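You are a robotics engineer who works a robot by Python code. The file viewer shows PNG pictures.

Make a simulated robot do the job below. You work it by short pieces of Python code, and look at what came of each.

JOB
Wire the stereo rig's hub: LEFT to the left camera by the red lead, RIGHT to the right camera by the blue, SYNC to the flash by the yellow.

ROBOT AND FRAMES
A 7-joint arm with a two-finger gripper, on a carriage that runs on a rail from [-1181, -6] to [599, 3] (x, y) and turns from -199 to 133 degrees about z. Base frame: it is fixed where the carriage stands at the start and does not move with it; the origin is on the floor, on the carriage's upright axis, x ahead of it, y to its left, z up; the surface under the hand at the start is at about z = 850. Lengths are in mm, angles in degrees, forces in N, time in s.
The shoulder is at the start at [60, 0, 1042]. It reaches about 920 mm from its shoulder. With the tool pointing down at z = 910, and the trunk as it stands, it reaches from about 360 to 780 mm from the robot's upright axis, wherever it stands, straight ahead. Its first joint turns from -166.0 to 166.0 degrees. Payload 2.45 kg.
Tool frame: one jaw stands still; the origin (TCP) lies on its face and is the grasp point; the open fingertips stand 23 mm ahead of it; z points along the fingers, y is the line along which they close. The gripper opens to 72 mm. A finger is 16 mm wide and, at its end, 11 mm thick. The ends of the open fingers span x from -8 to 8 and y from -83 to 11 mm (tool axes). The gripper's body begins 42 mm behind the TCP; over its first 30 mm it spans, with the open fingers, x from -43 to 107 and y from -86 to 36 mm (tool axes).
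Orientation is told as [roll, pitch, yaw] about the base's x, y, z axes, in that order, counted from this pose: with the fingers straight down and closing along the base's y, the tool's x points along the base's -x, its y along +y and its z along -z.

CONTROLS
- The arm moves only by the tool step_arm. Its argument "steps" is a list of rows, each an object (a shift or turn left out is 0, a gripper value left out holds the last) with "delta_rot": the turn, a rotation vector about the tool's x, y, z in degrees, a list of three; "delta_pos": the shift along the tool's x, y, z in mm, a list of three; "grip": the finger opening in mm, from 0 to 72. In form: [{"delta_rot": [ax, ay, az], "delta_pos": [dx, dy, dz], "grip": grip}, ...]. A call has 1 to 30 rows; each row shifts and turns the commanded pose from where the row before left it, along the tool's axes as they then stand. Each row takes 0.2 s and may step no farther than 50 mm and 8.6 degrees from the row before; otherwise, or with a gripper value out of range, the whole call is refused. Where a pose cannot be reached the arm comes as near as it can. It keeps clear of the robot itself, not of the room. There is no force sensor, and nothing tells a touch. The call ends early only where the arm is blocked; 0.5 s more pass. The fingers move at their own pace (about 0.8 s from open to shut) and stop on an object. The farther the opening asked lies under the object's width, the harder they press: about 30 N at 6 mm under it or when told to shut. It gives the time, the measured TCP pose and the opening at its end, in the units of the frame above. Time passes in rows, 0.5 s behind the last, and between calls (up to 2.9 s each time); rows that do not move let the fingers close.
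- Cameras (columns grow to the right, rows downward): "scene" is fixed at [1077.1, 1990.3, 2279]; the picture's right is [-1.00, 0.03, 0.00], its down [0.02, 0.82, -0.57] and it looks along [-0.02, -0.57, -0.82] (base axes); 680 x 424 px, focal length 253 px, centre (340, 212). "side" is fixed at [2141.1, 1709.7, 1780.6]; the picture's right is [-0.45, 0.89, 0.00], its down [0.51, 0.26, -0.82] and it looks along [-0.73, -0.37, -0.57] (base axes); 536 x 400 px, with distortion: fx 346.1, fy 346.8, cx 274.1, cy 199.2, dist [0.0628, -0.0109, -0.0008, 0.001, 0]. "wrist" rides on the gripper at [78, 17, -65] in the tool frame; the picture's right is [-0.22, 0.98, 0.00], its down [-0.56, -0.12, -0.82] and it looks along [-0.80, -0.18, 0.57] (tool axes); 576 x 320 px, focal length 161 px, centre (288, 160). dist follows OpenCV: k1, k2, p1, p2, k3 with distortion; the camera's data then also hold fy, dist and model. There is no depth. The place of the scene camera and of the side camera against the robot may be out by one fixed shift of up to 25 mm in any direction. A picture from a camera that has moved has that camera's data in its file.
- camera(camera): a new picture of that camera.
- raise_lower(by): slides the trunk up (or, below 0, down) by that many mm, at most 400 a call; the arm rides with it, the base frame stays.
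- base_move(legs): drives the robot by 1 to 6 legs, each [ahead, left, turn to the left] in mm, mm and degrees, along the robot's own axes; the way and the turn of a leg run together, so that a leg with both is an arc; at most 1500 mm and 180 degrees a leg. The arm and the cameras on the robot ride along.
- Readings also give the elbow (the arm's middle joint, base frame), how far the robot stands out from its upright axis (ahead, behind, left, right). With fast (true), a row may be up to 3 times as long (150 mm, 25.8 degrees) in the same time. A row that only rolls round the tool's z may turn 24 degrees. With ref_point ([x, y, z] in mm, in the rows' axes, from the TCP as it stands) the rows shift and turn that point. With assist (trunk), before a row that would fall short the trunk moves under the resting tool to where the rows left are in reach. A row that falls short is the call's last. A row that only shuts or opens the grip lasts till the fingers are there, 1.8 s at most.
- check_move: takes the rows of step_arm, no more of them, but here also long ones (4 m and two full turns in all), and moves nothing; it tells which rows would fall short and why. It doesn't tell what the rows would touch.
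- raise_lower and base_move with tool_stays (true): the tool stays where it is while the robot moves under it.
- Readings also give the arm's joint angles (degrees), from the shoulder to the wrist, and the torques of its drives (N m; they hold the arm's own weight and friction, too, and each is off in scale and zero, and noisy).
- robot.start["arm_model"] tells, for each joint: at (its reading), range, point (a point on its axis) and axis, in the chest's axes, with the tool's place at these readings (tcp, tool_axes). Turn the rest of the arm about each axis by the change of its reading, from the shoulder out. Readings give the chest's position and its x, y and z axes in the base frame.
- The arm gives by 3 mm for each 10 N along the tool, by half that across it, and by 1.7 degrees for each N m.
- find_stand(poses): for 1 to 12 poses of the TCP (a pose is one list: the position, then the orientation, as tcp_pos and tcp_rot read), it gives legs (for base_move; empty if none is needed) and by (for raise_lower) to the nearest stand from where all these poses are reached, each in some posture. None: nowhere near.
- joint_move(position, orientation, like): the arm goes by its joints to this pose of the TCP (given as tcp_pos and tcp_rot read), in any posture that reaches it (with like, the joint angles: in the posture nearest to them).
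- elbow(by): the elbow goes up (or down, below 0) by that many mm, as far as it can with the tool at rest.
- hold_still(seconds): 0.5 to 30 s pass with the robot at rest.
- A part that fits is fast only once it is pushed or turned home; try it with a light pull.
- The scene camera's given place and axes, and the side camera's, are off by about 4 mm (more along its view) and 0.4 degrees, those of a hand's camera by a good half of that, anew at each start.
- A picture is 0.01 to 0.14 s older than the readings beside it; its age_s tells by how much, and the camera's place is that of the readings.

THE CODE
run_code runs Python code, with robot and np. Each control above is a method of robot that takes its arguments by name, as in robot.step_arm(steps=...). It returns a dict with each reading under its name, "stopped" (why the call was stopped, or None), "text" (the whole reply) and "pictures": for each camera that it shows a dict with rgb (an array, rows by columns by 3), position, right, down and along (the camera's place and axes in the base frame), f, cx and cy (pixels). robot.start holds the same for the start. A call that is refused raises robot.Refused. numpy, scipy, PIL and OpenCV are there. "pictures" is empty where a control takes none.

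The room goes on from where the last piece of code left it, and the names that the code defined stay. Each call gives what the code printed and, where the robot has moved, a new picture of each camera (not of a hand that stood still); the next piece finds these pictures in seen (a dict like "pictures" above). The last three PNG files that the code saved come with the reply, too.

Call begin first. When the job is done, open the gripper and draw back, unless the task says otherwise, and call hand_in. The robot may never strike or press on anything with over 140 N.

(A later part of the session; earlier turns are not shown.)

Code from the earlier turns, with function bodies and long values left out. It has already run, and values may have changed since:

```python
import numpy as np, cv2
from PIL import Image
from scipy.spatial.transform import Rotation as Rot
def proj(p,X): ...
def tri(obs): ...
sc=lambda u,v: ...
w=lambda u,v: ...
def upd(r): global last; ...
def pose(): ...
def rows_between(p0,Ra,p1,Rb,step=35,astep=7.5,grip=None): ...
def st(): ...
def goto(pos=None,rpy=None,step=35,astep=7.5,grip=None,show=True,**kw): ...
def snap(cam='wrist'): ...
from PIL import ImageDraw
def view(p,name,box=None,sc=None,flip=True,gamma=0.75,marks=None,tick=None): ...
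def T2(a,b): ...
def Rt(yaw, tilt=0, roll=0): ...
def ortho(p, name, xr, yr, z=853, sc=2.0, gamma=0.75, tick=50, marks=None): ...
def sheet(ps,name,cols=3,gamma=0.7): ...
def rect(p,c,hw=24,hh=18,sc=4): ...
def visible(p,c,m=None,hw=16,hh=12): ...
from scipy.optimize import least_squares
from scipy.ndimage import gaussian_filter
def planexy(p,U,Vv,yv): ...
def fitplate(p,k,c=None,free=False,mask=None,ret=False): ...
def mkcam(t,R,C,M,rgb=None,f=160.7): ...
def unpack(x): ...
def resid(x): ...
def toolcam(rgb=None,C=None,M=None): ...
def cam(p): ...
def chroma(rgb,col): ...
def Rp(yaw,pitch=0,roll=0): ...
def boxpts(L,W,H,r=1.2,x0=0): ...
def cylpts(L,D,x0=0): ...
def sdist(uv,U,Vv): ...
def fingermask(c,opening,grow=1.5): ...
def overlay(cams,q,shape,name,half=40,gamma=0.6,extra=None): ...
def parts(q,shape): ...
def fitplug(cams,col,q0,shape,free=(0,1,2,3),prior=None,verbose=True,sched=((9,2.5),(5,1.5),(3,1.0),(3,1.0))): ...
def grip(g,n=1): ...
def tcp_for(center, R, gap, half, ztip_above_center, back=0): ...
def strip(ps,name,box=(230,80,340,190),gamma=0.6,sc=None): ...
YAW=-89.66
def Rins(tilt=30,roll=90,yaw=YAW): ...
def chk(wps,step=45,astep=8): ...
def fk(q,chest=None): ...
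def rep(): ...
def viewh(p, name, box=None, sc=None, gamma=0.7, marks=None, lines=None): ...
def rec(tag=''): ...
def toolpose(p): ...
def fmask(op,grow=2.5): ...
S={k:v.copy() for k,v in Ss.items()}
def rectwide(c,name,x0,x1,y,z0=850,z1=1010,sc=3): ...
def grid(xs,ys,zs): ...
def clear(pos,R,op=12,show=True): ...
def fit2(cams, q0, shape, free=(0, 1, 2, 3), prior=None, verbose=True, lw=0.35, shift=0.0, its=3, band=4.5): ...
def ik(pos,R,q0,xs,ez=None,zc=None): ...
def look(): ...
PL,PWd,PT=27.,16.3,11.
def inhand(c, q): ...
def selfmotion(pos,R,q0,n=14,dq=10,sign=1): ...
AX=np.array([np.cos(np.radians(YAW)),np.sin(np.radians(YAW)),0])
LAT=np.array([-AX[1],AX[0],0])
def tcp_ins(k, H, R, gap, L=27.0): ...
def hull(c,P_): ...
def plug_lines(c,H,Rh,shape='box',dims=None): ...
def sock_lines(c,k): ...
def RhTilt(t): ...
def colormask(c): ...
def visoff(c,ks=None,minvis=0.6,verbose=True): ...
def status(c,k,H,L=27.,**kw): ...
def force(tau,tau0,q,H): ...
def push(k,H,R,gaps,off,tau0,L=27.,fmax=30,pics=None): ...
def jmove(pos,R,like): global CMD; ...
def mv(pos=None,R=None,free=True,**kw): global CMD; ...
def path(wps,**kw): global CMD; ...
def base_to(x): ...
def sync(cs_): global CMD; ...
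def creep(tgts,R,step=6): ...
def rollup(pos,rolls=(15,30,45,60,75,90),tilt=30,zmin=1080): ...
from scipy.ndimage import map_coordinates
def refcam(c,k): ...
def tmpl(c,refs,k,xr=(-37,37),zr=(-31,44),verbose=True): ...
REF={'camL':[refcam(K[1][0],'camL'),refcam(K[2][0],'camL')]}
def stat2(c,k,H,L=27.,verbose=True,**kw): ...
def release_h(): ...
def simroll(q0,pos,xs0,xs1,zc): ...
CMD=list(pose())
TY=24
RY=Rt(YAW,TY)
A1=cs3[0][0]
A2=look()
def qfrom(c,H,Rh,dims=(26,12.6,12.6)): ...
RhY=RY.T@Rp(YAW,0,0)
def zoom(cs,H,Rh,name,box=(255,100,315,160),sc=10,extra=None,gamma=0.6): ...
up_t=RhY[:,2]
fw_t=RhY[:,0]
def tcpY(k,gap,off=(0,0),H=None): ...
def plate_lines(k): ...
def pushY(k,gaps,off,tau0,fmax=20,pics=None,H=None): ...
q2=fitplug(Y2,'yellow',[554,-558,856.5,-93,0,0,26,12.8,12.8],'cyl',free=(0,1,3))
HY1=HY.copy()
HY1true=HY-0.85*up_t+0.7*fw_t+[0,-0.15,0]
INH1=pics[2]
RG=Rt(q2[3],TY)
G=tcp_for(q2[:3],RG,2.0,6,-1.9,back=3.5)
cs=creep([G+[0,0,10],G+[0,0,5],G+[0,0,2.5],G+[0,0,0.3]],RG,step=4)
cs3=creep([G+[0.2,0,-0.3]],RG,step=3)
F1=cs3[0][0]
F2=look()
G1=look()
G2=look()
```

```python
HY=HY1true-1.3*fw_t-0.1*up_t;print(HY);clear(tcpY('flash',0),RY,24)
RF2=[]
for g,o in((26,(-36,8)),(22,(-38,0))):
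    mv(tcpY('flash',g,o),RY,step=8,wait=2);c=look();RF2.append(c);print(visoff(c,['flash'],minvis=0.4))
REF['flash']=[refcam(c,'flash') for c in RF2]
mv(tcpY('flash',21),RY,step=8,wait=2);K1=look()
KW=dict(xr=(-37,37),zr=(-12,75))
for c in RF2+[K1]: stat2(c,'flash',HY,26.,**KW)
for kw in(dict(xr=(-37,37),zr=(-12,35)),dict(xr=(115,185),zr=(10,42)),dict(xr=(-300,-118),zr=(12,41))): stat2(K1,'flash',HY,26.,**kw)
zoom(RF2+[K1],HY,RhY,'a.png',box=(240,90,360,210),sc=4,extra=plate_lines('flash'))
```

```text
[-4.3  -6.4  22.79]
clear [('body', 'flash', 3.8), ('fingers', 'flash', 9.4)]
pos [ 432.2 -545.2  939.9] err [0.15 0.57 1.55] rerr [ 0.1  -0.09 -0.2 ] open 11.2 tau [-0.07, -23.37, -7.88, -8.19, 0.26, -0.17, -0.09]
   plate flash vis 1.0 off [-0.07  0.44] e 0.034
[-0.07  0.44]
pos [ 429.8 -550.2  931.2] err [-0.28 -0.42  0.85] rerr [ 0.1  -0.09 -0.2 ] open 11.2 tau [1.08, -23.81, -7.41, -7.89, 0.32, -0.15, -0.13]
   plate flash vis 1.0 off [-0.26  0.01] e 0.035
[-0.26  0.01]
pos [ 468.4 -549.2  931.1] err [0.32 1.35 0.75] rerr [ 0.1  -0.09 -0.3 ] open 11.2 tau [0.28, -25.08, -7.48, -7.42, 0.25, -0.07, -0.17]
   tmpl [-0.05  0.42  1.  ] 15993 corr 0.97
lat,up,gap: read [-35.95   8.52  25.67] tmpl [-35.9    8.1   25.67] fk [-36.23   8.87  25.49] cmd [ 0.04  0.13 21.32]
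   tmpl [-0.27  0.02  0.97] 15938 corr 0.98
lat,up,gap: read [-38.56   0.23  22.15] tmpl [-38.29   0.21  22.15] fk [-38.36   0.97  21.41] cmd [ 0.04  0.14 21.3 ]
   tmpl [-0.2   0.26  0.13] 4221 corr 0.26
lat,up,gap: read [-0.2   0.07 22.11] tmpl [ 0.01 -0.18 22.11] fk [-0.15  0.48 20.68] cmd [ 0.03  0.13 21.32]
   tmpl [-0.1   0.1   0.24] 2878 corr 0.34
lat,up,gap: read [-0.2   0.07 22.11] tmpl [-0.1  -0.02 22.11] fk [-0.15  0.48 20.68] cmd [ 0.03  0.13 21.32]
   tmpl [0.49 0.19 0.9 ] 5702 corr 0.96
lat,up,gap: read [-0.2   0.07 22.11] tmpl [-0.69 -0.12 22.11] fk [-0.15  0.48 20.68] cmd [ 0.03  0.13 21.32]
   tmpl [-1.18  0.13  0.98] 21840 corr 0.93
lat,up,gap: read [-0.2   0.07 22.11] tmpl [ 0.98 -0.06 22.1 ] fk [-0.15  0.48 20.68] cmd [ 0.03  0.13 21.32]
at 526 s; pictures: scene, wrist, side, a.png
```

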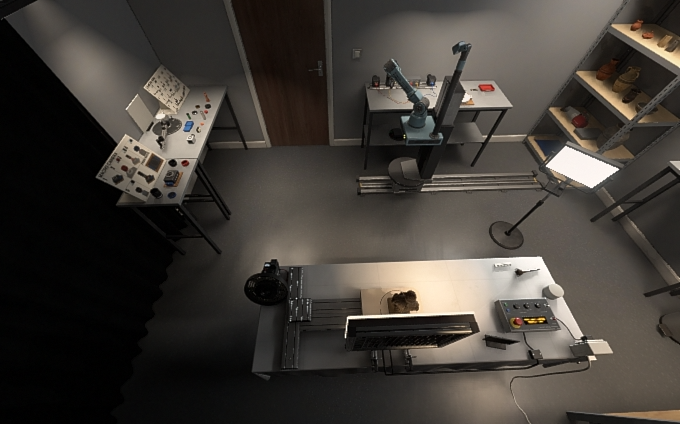

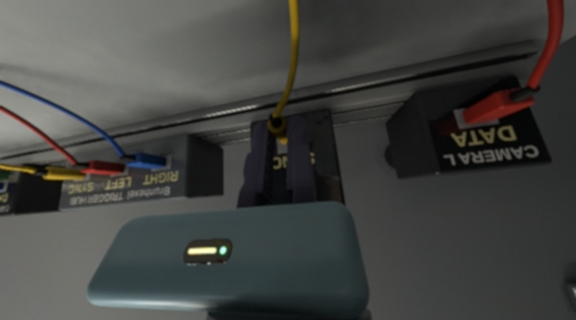

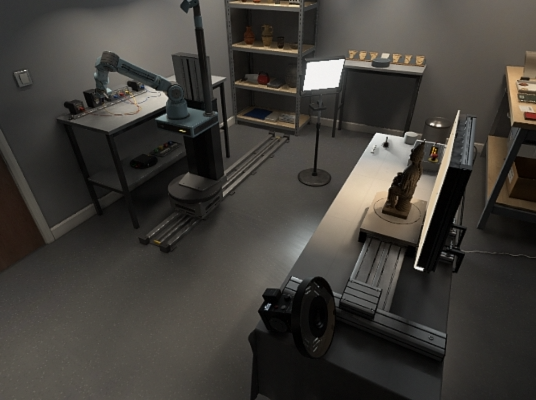

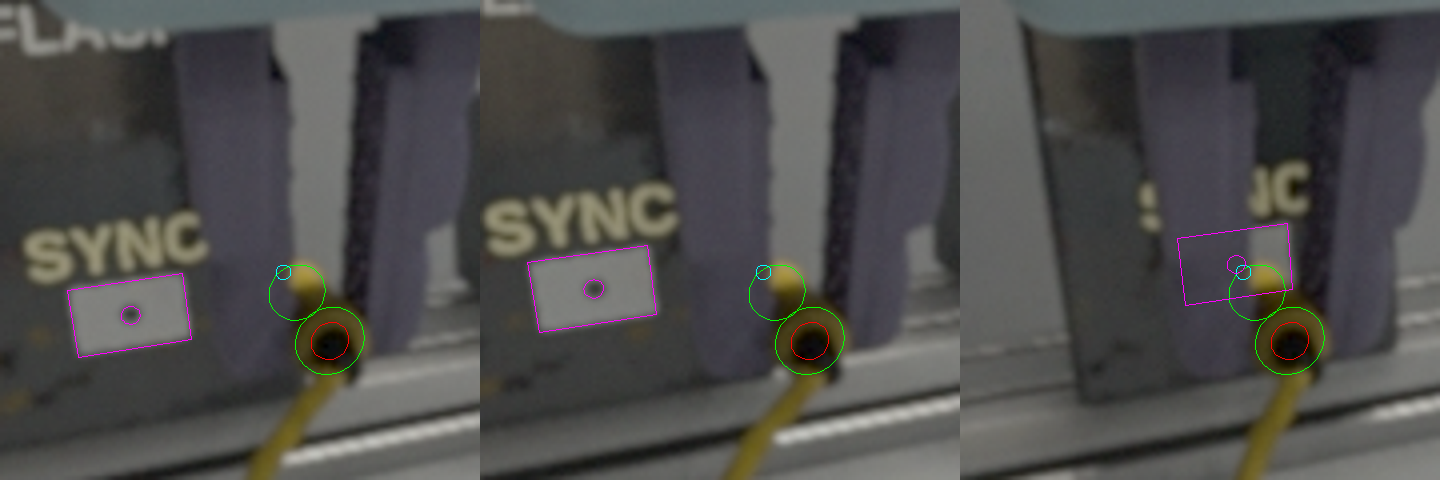

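```python
def tmpl3(c,refs,k,regs):
    Pn=np.vstack([S[k]+np.array([[*(LAT[:2]*x),z] for x in np.arange(*xr,st) for z in np.arange(*zr,0.8)]) for xr,zr,st in regs])
    def prep(c):
        g=np.log(c['rgb'].astype(float).mean(-1)+15);m=fmask(c['open'],3.5)|((chroma(c['rgb'],'red')>0.3)|(chroma(c['rgb'],'blue')>0.3)|(chroma(c['rgb'],'yellow')>0.75))
        m=cv2.dilate(m.astype(np.uint8),np.ones((5,5),np.uint8))>0;w=(~m).astype(float)
        return gaussian_filter(g,0.5)-gaussian_filter(g*w,2.5)/(gaussian_filter(w,2.5)+1e-6),m
    smp=lambda a,uv,o=1:map_coordinates(a,[uv[:,1]-.5,uv[:,0]-.5],order=o,cval=1.)
    g,m=prep(c);D=[]
    for r_ in refs:
        gr,mr=prep(r_);uv=proj(r_,Pn);ok=(smp(mr.astype(float),uv)<0.01)&(smp(m.astype(float),proj(c,Pn))<0.01);D.append((Pn[ok],smp(gr,uv[ok],3)))
    P_=np.vstack([d[0] for d in D]);y=np.concatenate([d[1] for d in D])
    o=least_squares(lambda x:smp(g,proj(c,P_+x[:3]),3)*x[3]-y,[0,0,0,1.],loss='soft_l1',f_scale=0.05)
    return o.x[:3],np.corrcoef(o.fun+y,y)[0,1]
REGS=[((117,183),(10,40),0.8),((-300,-118),(12,40),1.5)]
def pushF(gaps,off,tau0,fmax=20,pics=None,k='flash'):
    H=HY
    for g in gaps:
        mv(tcpY(k,g,off,H),RY,step=3,free=False,show=False)
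        c=look();F=force(c['tau'],tau0,c['q'],H);o,cr=tmpl3(c,REF[k],k,REGS)
        f=lambda t:(lambda d:np.array([d@LAT,d[2],-(d@AX)-13]))(t+c['Rt']@H-S[k])
        e=np.degrees(Rot.from_matrix(c['Rt']@RY.T).as_rotvec())
        print('cmd',g,'read',f(c['t']),'tmpl',f(c['t']-o),round(cr,2),'fk',f(c['fk'][0]),'F lat,up,push',np.array([F@LAT,F[2],F@AX]).round(1),'rot',e.round(1),'open',c['open'])
        if pics is not None: pics.append(c)
        if np.linalg.norm(F)>fmax: print('force limit');break
    return c
print(tmpl3(K1,REF['flash'],'flash',REGS))
off=np.array([0.,0.1]);pics2=[]
c=pushF([19.5,18,16.5],off,K1['tau'],pics=pics2)
tauF=np.mean([p['tau'] for p in pics2],0)
```

```text
(array([-0.11,  0.96,  0.27]), np.float64(0.9615730257340539))
cmd 19.5 read [-0.53 -0.25 18.58] tmpl [-0.14 -0.24 18.85] 0.96 fk [-0.39  0.12 18.79] F lat,up,push [-0.2 -0.4  1.1] rot [ 0.1 -0.1 -0.3] open 11.2
cmd 18 read [-1.48  0.7  17.34] tmpl [-1.48 -0.26 17.25] 0.95 fk [-1.32 -0.13 17.02] F lat,up,push [0.4 0.6 0.5] rot [ 0.  -0.1 -0.3] open 11.2
cmd 16.5 read [-1.09  0.3  15.86] tmpl [-0.9  -0.15 15.68] 0.96 fk [-0.37  0.38 15.39] F lat,up,push [0.1 0.2 0.4] rot [ 0.1 -0.1 -0.2] open 11.2
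at 528 s; pictures: scene, wrist, side
```

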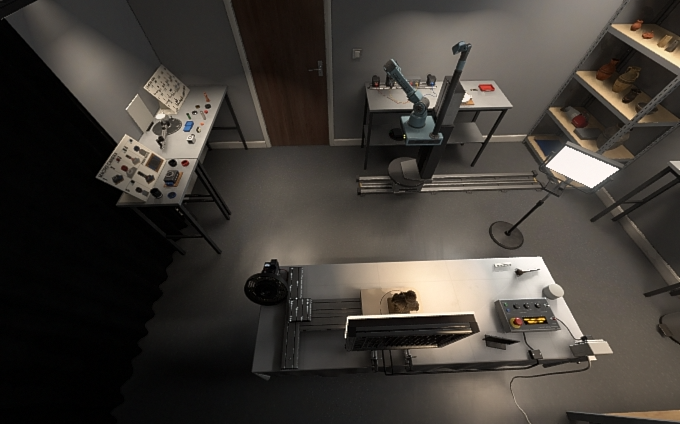

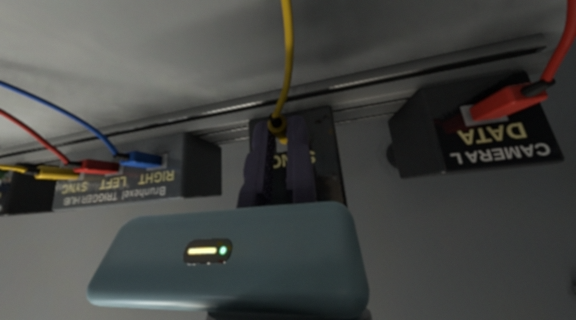

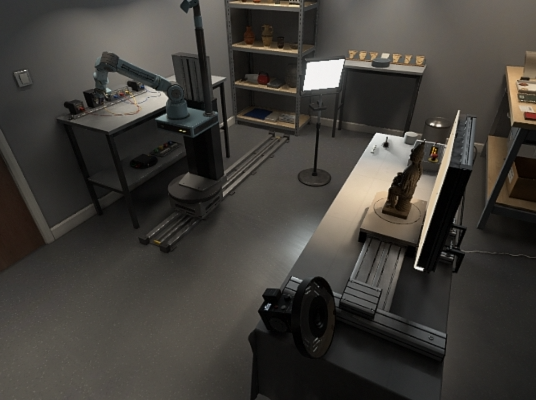

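```python
off=np.array([0.9,0.2])
c=pushF([16,14.5,13,11.5,10,8.5],off,tauF,fmax=9,pics=pics2)
zoom([pics2[2],pics2[-1]],HY,RhY,'a.png',box=(255,105,310,160),sc=12,extra=plate_lines('flash'))
```

```text
cmd 16 read [-0.68  0.51 15.33] tmpl [-0.7  -0.35 14.57] 0.96 fk [-0.47  0.18 14.45] F lat,up,push [ 0.1 -0.3  0.2] rot [ 0.1 -0.1 -0.3] open 11.2
cmd 14.5 read [ 0.74  0.14 14.16] tmpl [ 0.23 -0.5  13.74] 0.96 fk [ 0.8  -0.36 13.35] F lat,up,push [-0.4  0.  -0.5] rot [ 0.1 -0.1 -0.2] open 11.2
cmd 13 read [ 0.67 -0.19 12.18] tmpl [ 0.07 -0.04 12.07] 0.96 fk [ 0.12  0.58 11.71] F lat,up,push [-0.1 -0.2  0.9] rot [ 0.  -0.1 -0.2] open 11.2
cmd 11.5 read [-0.11 -0.13 10.89] tmpl [ 0.09 -0.16 10.96] 0.95 fk [ 0.02  0.44 10.77] F lat,up,push [ 0.3  0.6 -0.5] rot [ 0.  -0.  -0.3] open 11.2
cmd 10 read [-0.25 -0.54  9.47] tmpl [-0.38 -0.21 10.18] 0.96 fk [ 0.52 -0.07  9.76] F lat,up,push [ 0.5 -0.8  1.9] rot [ 0.1 -0.1 -0.3] open 11.2
cmd 8.5 read [0.29 0.45 9.34] tmpl [-0.23 -0.25  8.77] 0.95 fk [0.25 0.16 8.19] F lat,up,push [1.8 1.9 2. ] rot [ 0.  -0.1 -0.4] open 11.2
at 531 s; pictures: scene, wrist, side, a.png
```

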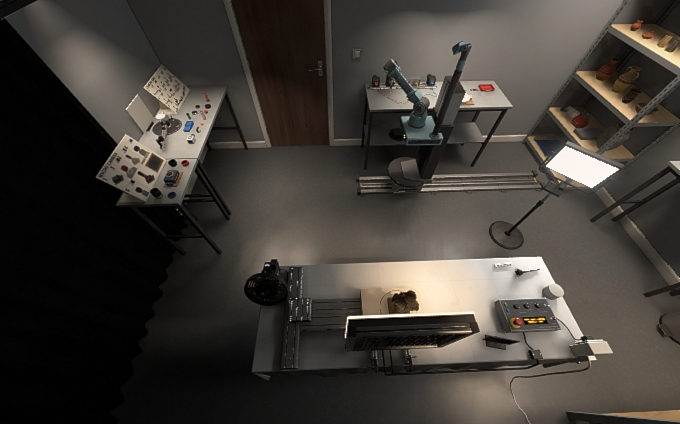

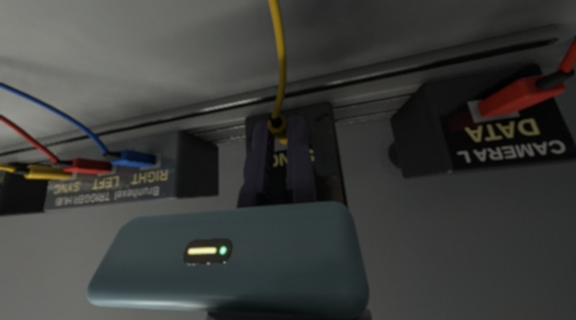

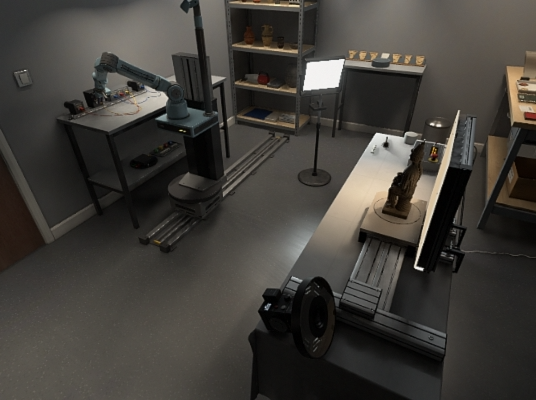

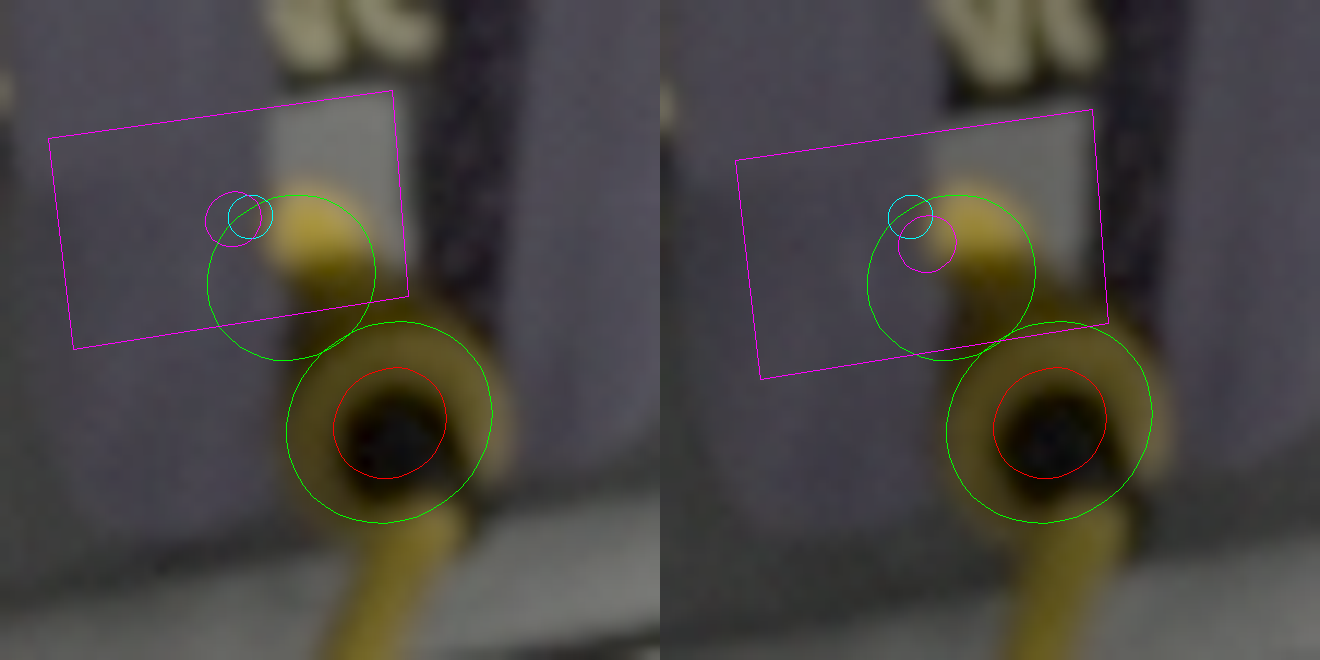

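```python
off=np.array([0.4,0.0])
c=pushF([6.5,4.5,2.5,1,-0.5,-2,-3.5,-5,-6.3],off,tauF,fmax=21,pics=pics2)
zoom([pics2[2],pics2[-1]],HY,RhY,'a.png',box=(255,105,310,160),sc=12,extra=plate_lines('flash'))
```

```text
cmd 6.5 read [0.41 0.84 7.84] tmpl [-0.42 -0.23  8.08] 0.95 fk [-0.91  0.47  7.43] F lat,up,push [0.7 1.  3.3] rot [ 0.1 -0.1 -0.3] open 11.2
cmd 4.5 read [0.24 0.25 6.65] tmpl [-0.13 -0.22  5.9 ] 0.95 fk [0.01 0.38 5.35] F lat,up,push [1.7 0.2 3. ] rot [ 0.1 -0.1 -0.5] open 11.2
cmd 2.5 read [ 0.21 -0.6   5.21] tmpl [-0.07 -0.24  4.52] 0.95 fk [0.33 0.12 4.42] F lat,up,push [3.1 2.1 5.4] rot [ 0.   0.1 -0.3] open 11.2
cmd 1 read [ 0.43 -0.16  4.25] tmpl [-0.31 -0.2   3.71] 0.94 fk [0.13 0.64 3.88] F lat,up,push [3.2 1.9 8.8] rot [ 0.   0.2 -0.2] open 11.2
cmd -0.5 read [-1.26  0.8   2.88] tmpl [-0.07  0.22  2.55] 0.94 fk [0.99 1.66 2.4 ] F lat,up,push [ 3.7  3.4 11.7] rot [ 0.2  0.2 -0.3] open 11.2
cmd -2 read [ 0.38  0.75 -0.06] tmpl [-0.3   0.23  0.29] 0.94 fk [0.19 1.28 0.11] F lat,up,push [2.9 2.3 8.3] rot [ 0.1  0.2 -0.2] open 11.2
cmd -3.5 read [ 0.4   0.14 -0.21] tmpl [-0.16  0.2  -0.94] 0.93 fk [-0.27  1.28 -1.35] F lat,up,push [3.1 4.5 9.2] rot [ 0.2  0.1 -0.2] open 11.2
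cmd -5 read [ 0.34  0.19 -0.39] tmpl [-0.04  0.3  -1.24] 0.93 fk [ 0.4   0.74 -1.2 ] F lat,up,push [ 3.4  1.9 15.3] rot [ 0.3  0.1 -0.3] open 11.2
cmd -6.3 read [ 0.02  0.41 -0.55] tmpl [-0.45  0.33 -1.2 ] 0.93 fk [ 0.58  1.45 -1.08] F lat,up,push [ 3.4  2.  17.6] rot [ 0.4  0.1 -0.3] open 11.2
at 536 s; pictures: scene, wrist, side, a.png
```

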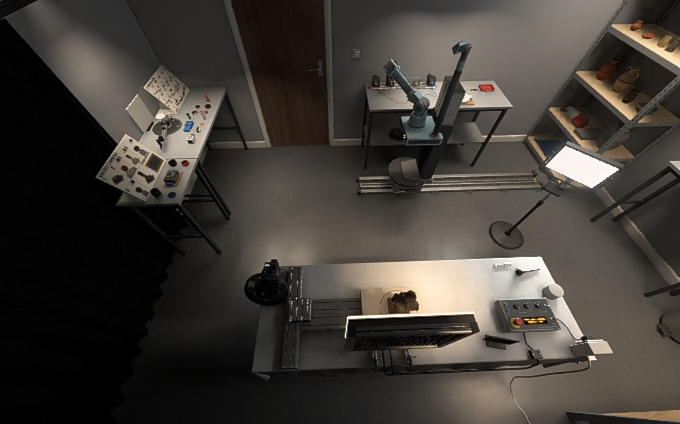

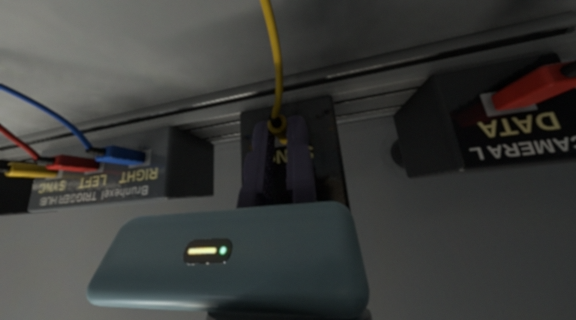

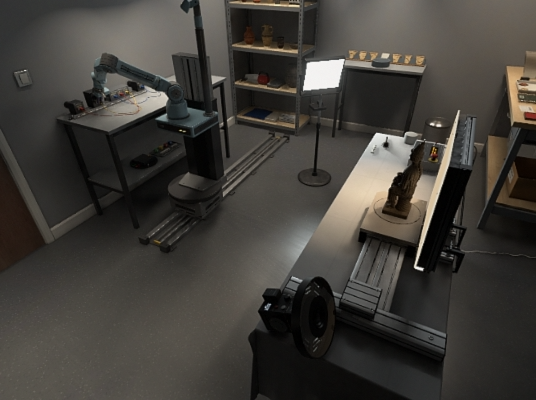

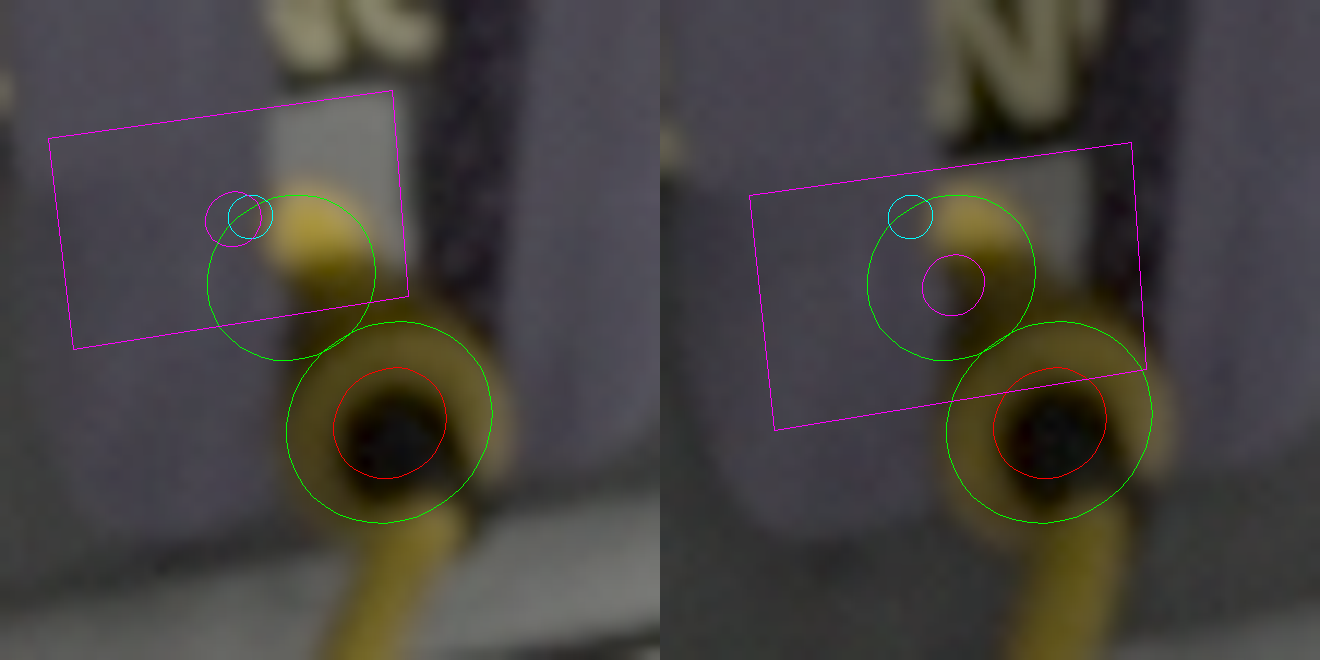

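```python
off=np.array([0.1,-0.1])
c=pushF([-7.5,-4,-1,0.3,1.5,-1,-4.5,-1.2],off,tauF,fmax=28,pics=pics2)
```

```text
cmd -7.5 read [-0.44  0.28 -1.26] tmpl [-0.16  0.44 -2.15] 0.93 fk [-0.28  1.42 -2.2 ] F lat,up,push [ 3.3  2.5 17.2] rot [ 0.5  0.1 -0.4] open 11.2
cmd -4 read [-1.25  0.26 -1.78] tmpl [-0.09  0.43 -2.26] 0.93 fk [ 0.86  1.63 -2.33] F lat,up,push [2.7 2.9 7.7] rot [ 0.3  0.1 -0.3] open 11.2
cmd -1 read [-0.81  0.61 -1.2 ] tmpl [-0.6   0.29 -2.13] 0.93 fk [ 0.17  1.43 -2.21] F lat,up,push [ 0.1  0.9 -1.2] rot [-0.4  0.  -0. ] open 11.2
cmd 0.3 read [-0.53  0.24 -1.56] tmpl [-0.4   0.22 -2.17] 0.93 fk [-0.59  1.69 -2.06] F lat,up,push [-0.8  0.1 -8.8] rot [-0.5  0.  -0. ] open 11.2
cmd 1.5 read [-0.59  0.52 -2.13] tmpl [-0.3   0.17 -2.14] 0.94 fk [-1.1   1.36 -1.84] F lat,up,push [ -0.3   1.6 -10.8] rot [-0.6  0.1 -0. ] open 11.2
cmd -1 read [-0.56  0.26 -1.47] tmpl [-0.31  0.25 -2.12] 0.93 fk [-0.1   0.92 -1.84] F lat,up,push [0.2 0.2 0. ] rot [-0.4  0.1 -0. ] open 11.2
cmd -4.5 read [-0.07  0.79 -2.2 ] tmpl [-0.3   0.31 -2.11] 0.93 fk [-0.96  0.02 -0.96] F lat,up,push [ 1.7 -1.1  8.3] rot [-0.2  0.1 -0.1] open 11.2
cmd -1.2 read [-0.57  0.59 -2.14] tmpl [-0.53  0.27 -2.11] 0.93 fk [ 0.25  0.74 -2.21] F lat,up,push [ 0.2  2.5 -2.4] rot [-0.3  0.1  0. ] open 11.2
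at 540 s; pictures: scene, wrist, side
```

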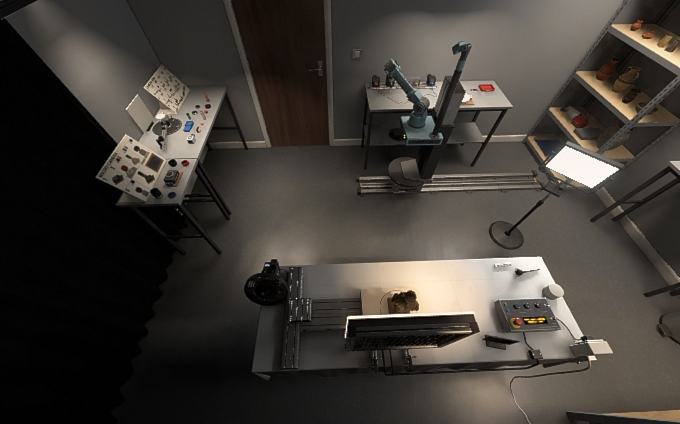

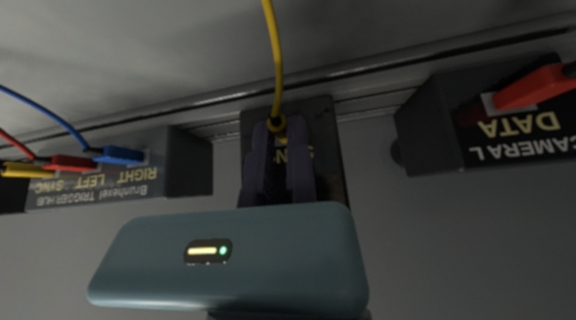

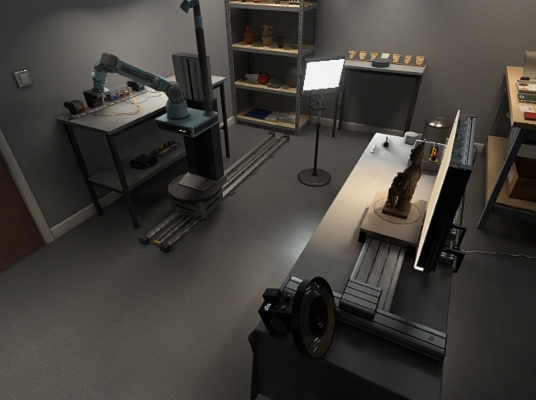

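```python
zoom([pics2[-9],pics2[-8],pics2[-1]],HY,RhY,'a.png',box=(258,105,303,155),sc=10)
c=pushF([-1.9],off,tauF)
grip(24,1)
mv(CMD[0]+LAT*2.5-AX*1.5,free=False,show=False)
mv(CMD[0]-RY[:,2]*30,step=8);L1=look()
mv(CMD[0]+[0,35,35],step=12);L2=look()
zoom([L1,L2],None,RhY,'b.png',box=(230,60,360,180),sc=5)
```

```text
cmd -1.9 read [-0.56  0.59 -2.09] tmpl [-0.5   0.28 -2.12] 0.93 fk [-0.64  0.72 -2.24] F lat,up,push [ 0.   1.4 -1.7] rot [-0.3  0.1  0. ] open 11.2
opening 24.5 [469.2, -574.2, 930.2]
pos [ 471.8 -559.7  957.5] err [ 1.06  0.04 -0.15] rerr [-0.3  -0.   -0.14] open 24.5 tau [-0.01, -24.85, -8.55, -7.76, 0.19, -0.08, -0.06]
pos [ 471.  -525.8  993.2] err [ 0.05 -1.07  0.58] rerr [-0.14  0.09  0.15] open 24.5 tau [0.04, -22.54, -8.02, -8.28, 0.15, -0.06, -0.09]
at 544 s; pictures: scene, wrist, side, a.png, b.png
```

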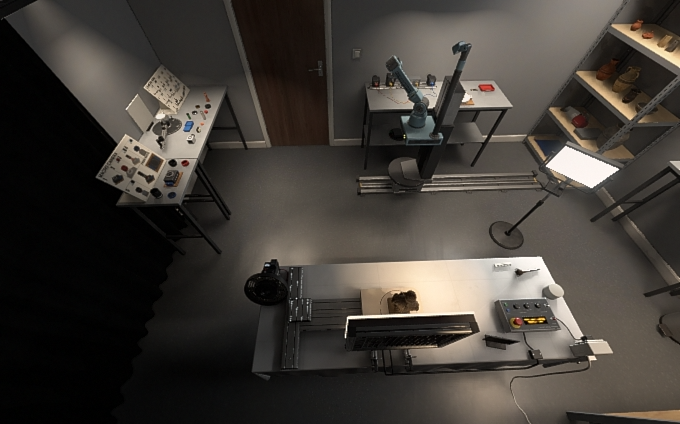

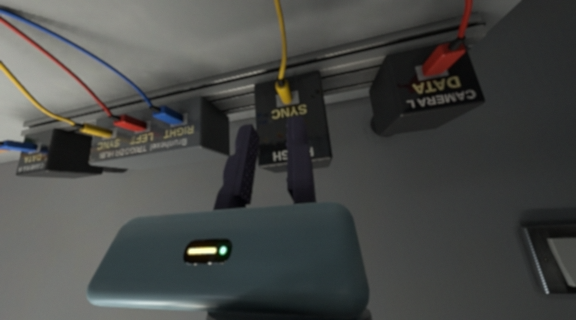

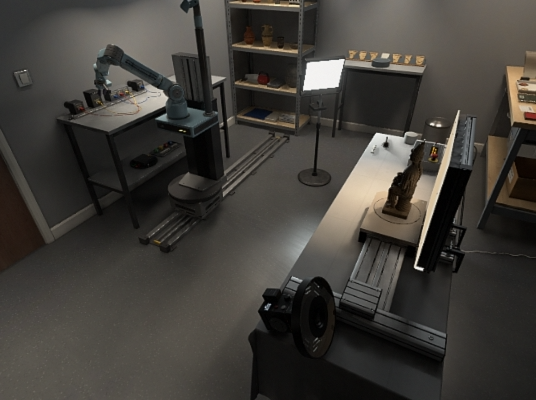

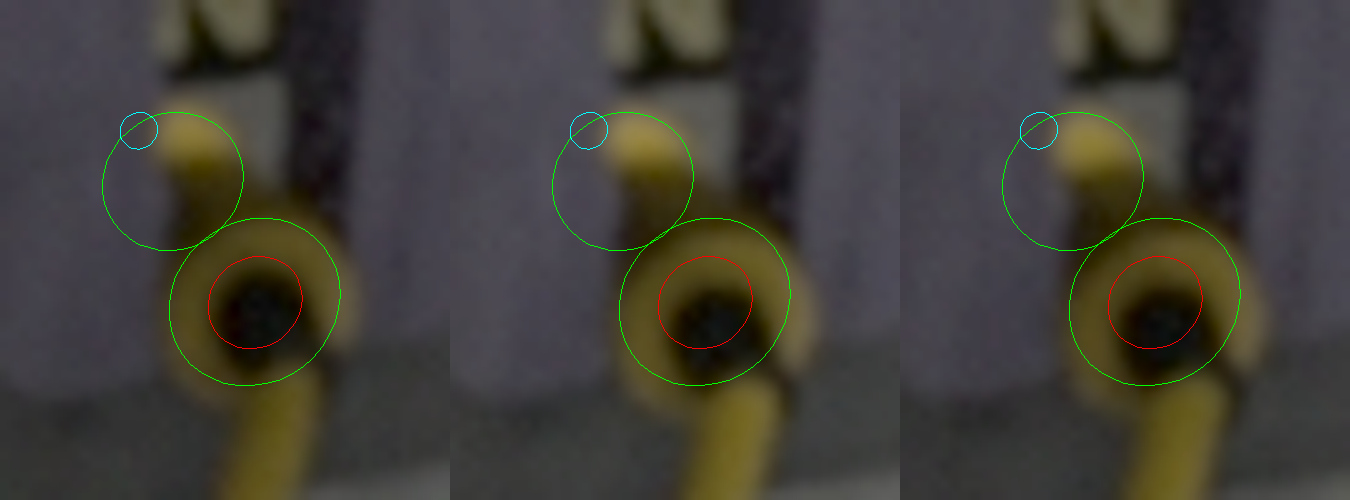

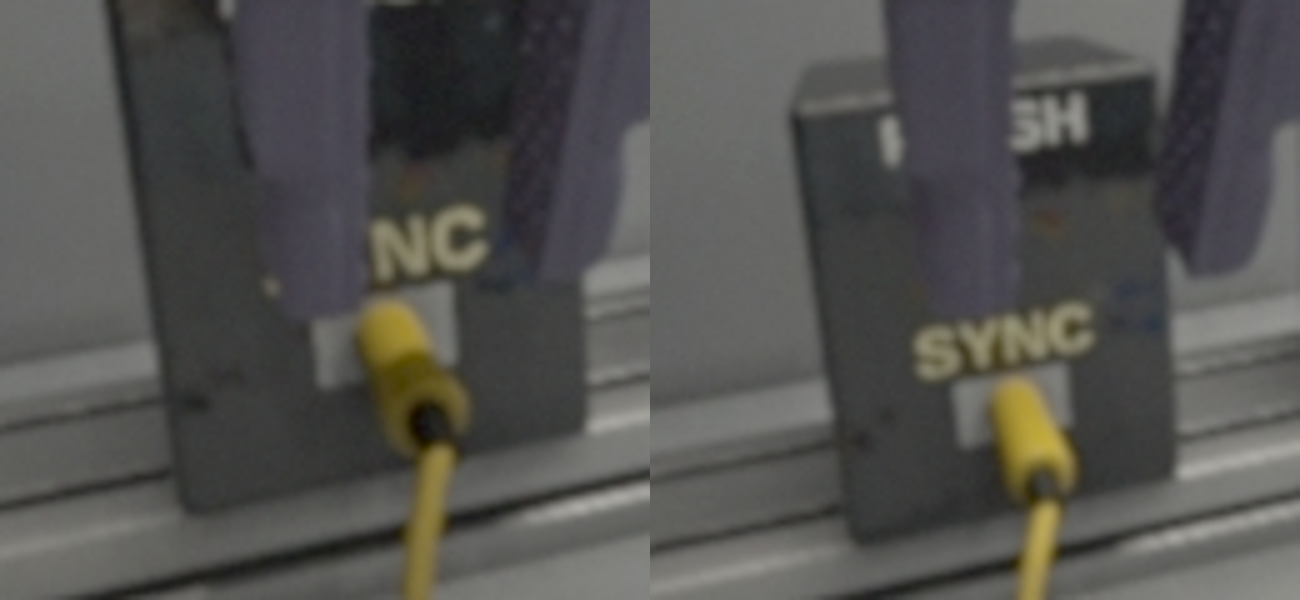

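```python
mv([480,-510,1040],Rt(-90,10),step=15,grip=72)
W_=[]
for x in (555,400,265,120):
    p=np.array([x,-560,1035.]);R=Rt(-90,-5);clear(p,R,72)
    mv(p,R,step=25,wait=2);W_.append(look())
def best(k):
    out=[]
    for c in W_:
        Pn=S[k]+grid((-14,0,14),(0,15,30),(0,));uv=proj(c,Pn)
        if uv.min()<3 or uv[:,0].max()>572 or uv[:,1].max()>316: continue
        if fmask(72)[uv[:,1].astype(int),uv[:,0].astype(int)].any(): continue
        out.append((np.linalg.norm(c['position']-S[k]),c))
    return [c for d,c in sorted(out,key=lambda a:a[0])]
ims=[]
for k in ('camL','flash','RIGHT','LEFT','SYNC','camR'):
    b=best(k);print(k,len(b))
    if not b: ims.append(np.zeros((450,450,3),np.uint8));continue
    c=b[0];u,v=proj(c,S[k]+[0,10,0]);box=(int(u-25),int(v-25),int(u+25),int(v+25))
    im=Image.fromarray((255*(c['rgb']/255.)**0.65).astype(np.uint8)).crop(box).resize((450,450),Image.BICUBIC).rotate(180);ImageDraw.Draw(im).text((5,5),k,fill='cyan');ims.append(np.array(im))
Image.fromarray(np.vstack([np.hstack(ims[:3]),np.hstack(ims[3:])])).save('a.png')
Image.fromarray(np.vstack([np.hstack([(255*(c['rgb'][::-1,::-1]/255.)**0.7).astype(np.uint8) for c in r_]) for r_ in(W_[:2],W_[2:])])).resize((1536,853),Image.BICUBIC).save('b.png')
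```

```text
pos [ 479.9 -510.1 1039.8] err [-0.1 -0.1 -0.2] rerr [-0.3  0.  -0.2] open 71.7 tau [0.72, -22.08, -7.17, -8.98, 0.15, -0.09, -0.14]
clear []
pos [ 554.5 -558.3 1033. ] err [-0.5  1.7 -2. ] rerr [-0.1 -0.  -0. ] open 71.7 tau [0.02, -30.11, -6.35, -8.71, 0.11, 0.14, -0.03]
clear []
pos [ 400.1 -560.2 1035.5] err [ 0.1 -0.2  0.5] rerr [0.2 0.  0.1] open 71.7 tau [-0.34, -26.22, -7.41, -9.54, -0.12, 0.14, 0.02]
clear []
pos [ 264.6 -561.9 1038. ] err [-0.4 -1.9  3. ] rerr [0.2 0.  0.1] open 71.7 tau [-0.77, -25.79, -6.72, -9.53, 0.06, 0.09, 0.02]
clear []
pos [ 120.1 -560.  1035.9] err [0.1 0.  0.9] rerr [-0.2 -0.   0.2] open 71.7 tau [-0.19, -28.49, -6.71, -9.7, -0.02, 0.01, 0.05]
camL 2
flash 3
RIGHT 4
LEFT 4
SYNC 4
camR 3
at 552 s; pictures: scene, wrist, side, a.png, b.png
```

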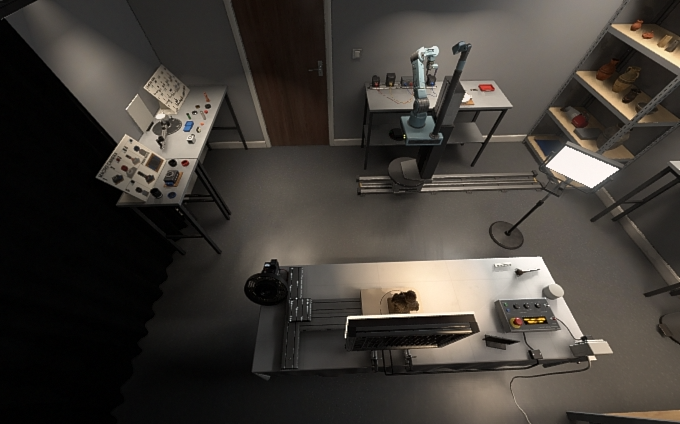

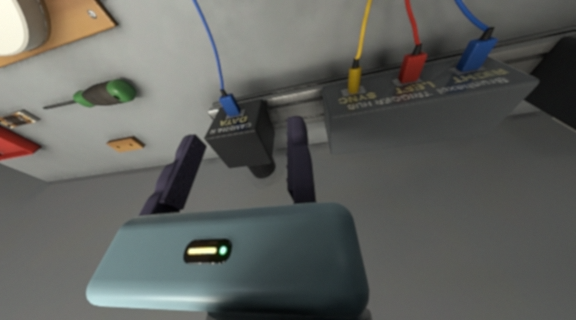

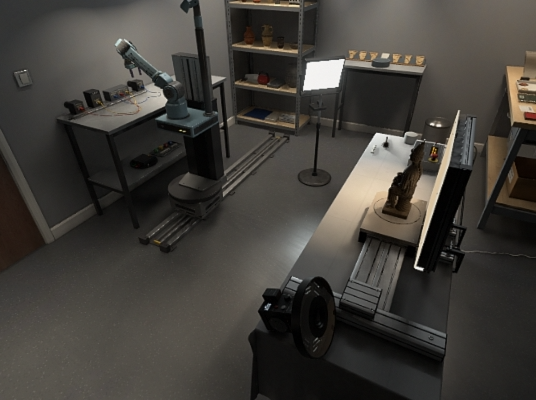

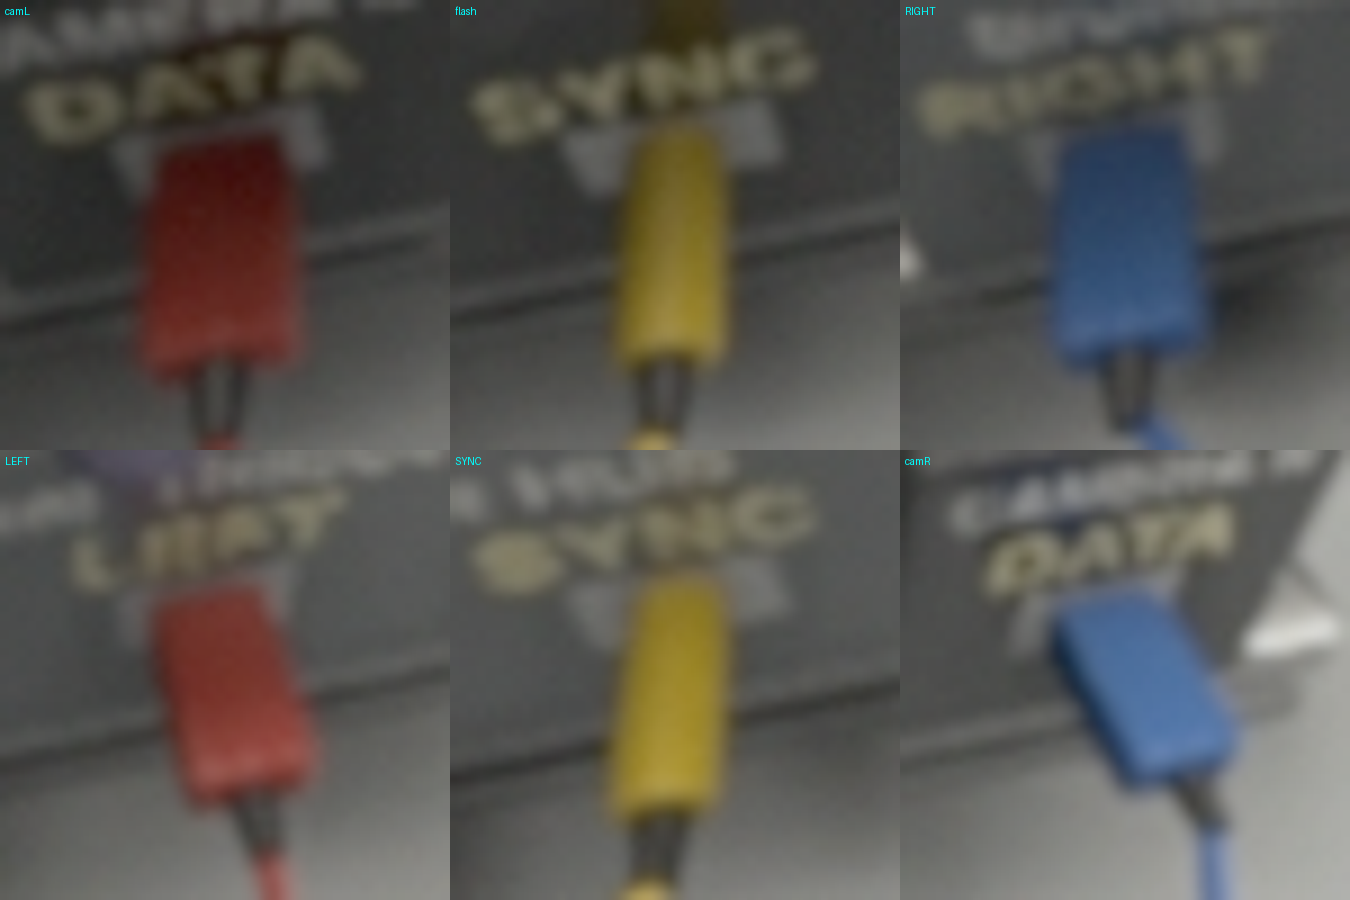

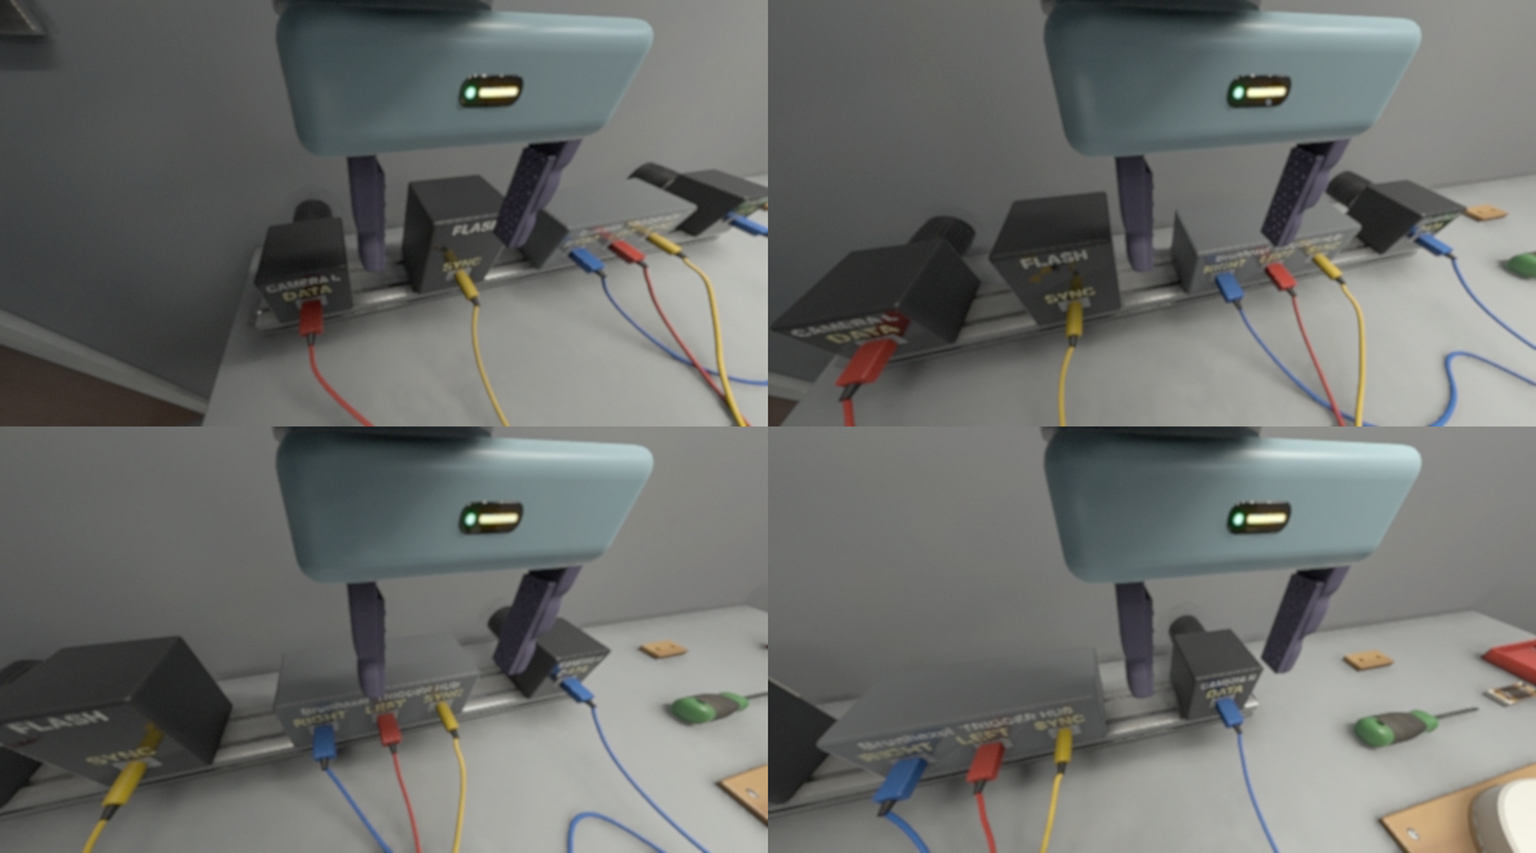

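```python
for k,col,shape,dims in (('camL','red','box',(PL,PWd,PT)),('LEFT','red','box',(PL,PWd,PT)),('RIGHT','blue','box',(PL,PWd,PT)),('camR','blue','box',(PL,PWd,PT)),('SYNC','yellow','cyl',(26,12.8,12.8)),('flash','yellow','cyl',(26,12.8,12.8))):
    b=best(k)[:2];q0=[*(S[k]-AX*dims[0]/2),YAW,0,0,*dims]
    q=fitplug(b,col,q0,shape,free=(0,1),verbose=False)
    print(k,'gap',round(float(-(q[:3]-S[k])@AX-dims[0]/2),1),'lat',round(float((q[:3]-S[k])@LAT),1))
mv([200,-470,1080],Rt(-90,-15),step=25)
mv([300,-370,1160],Rt(-90,-25),step=25,grip=72,wait=3);V3=look();rep()
view(V3,'a.png')
```

```text
camL gap 0.6 lat 0.1
LEFT gap -0.6 lat 0.3
RIGHT gap -0.6 lat -0.8
camR gap -1.0 lat -2.7
SYNC gap -0.5 lat -0.9
flash gap 0.6 lat -0.9
pos [ 201.2 -468.8 1080.3] err [1.2 1.2 0.3] rerr [-0.4   0.1  -0.07] open 71.7 tau [0.58, -22.56, -6.12, -10.12, -0.19, 0.14, -0.01]
pos [ 298.5 -370.1 1159.7] err [-1.5 -0.1 -0.3] rerr [ 0.1   0.18 -0.02] open 71.7 tau [0.4, -15.24, -3.92, -11.6, -0.22, 0.33, 0.0]
   fk [ 297.47 -369.79 1159.41] elbow [ 425. -154. 1396.] ax6 [ 0.39 -0.49 -0.78] q [43.2, 26.0, -66.8, 99.9, -23.7, 114.6, -62.8]
a.png box [0, 0, 576, 320] sc 2.431 size (1400, 777)
at 556 s; pictures: scene, wrist, side, a.png
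```

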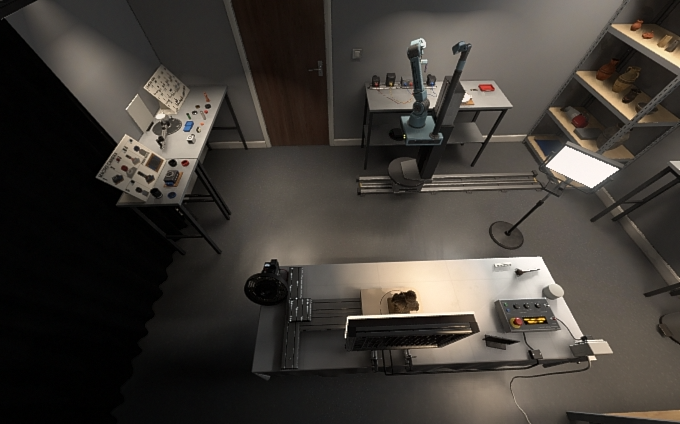

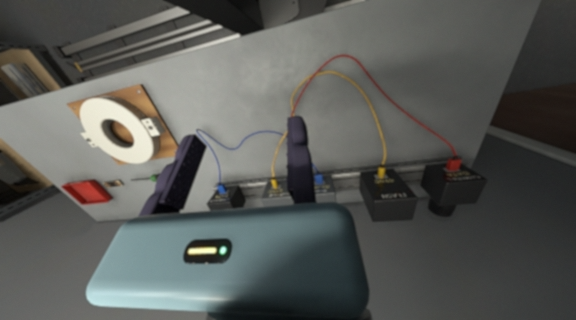

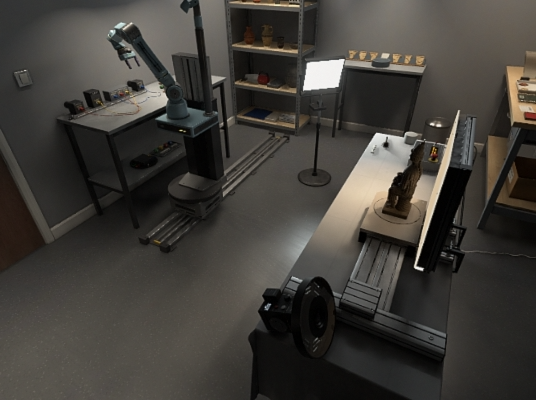

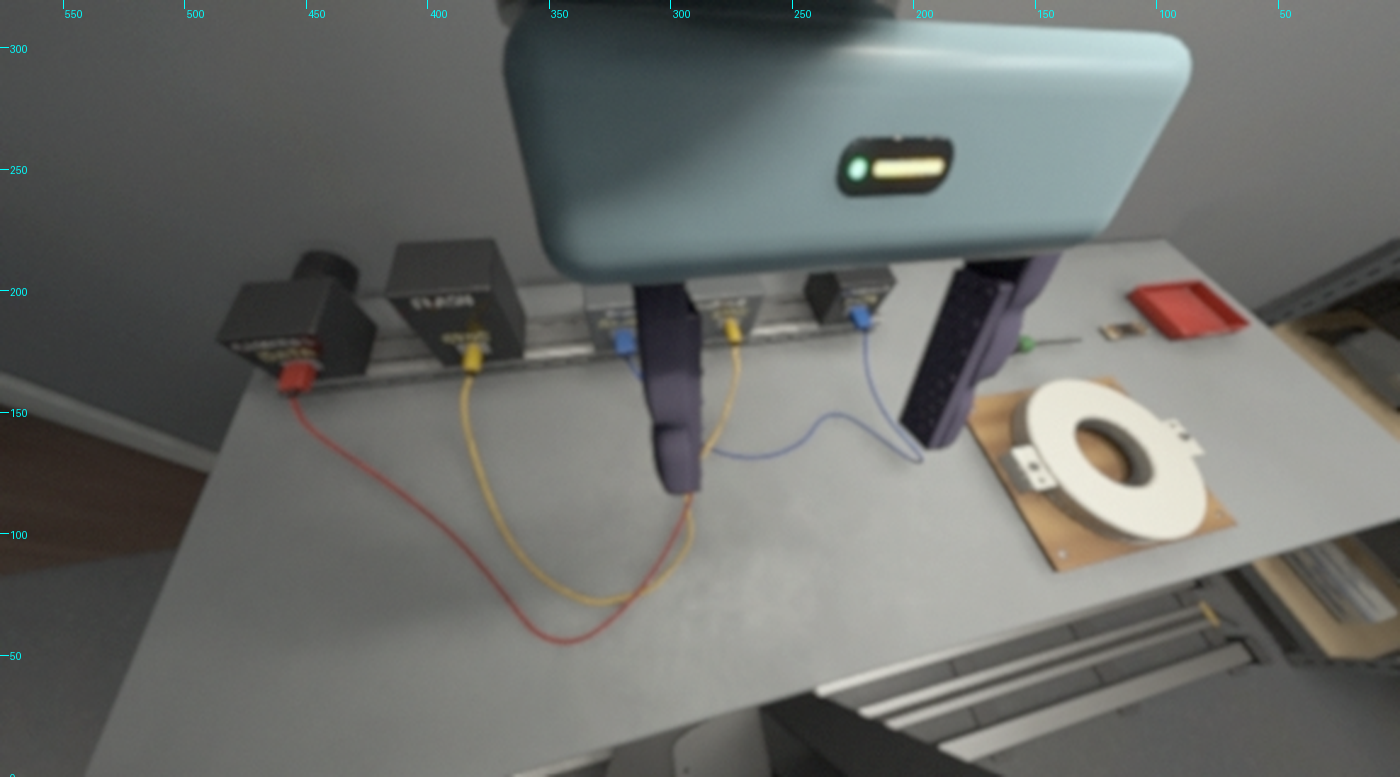

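Request:
hand_in()

```text
Handed in.
```

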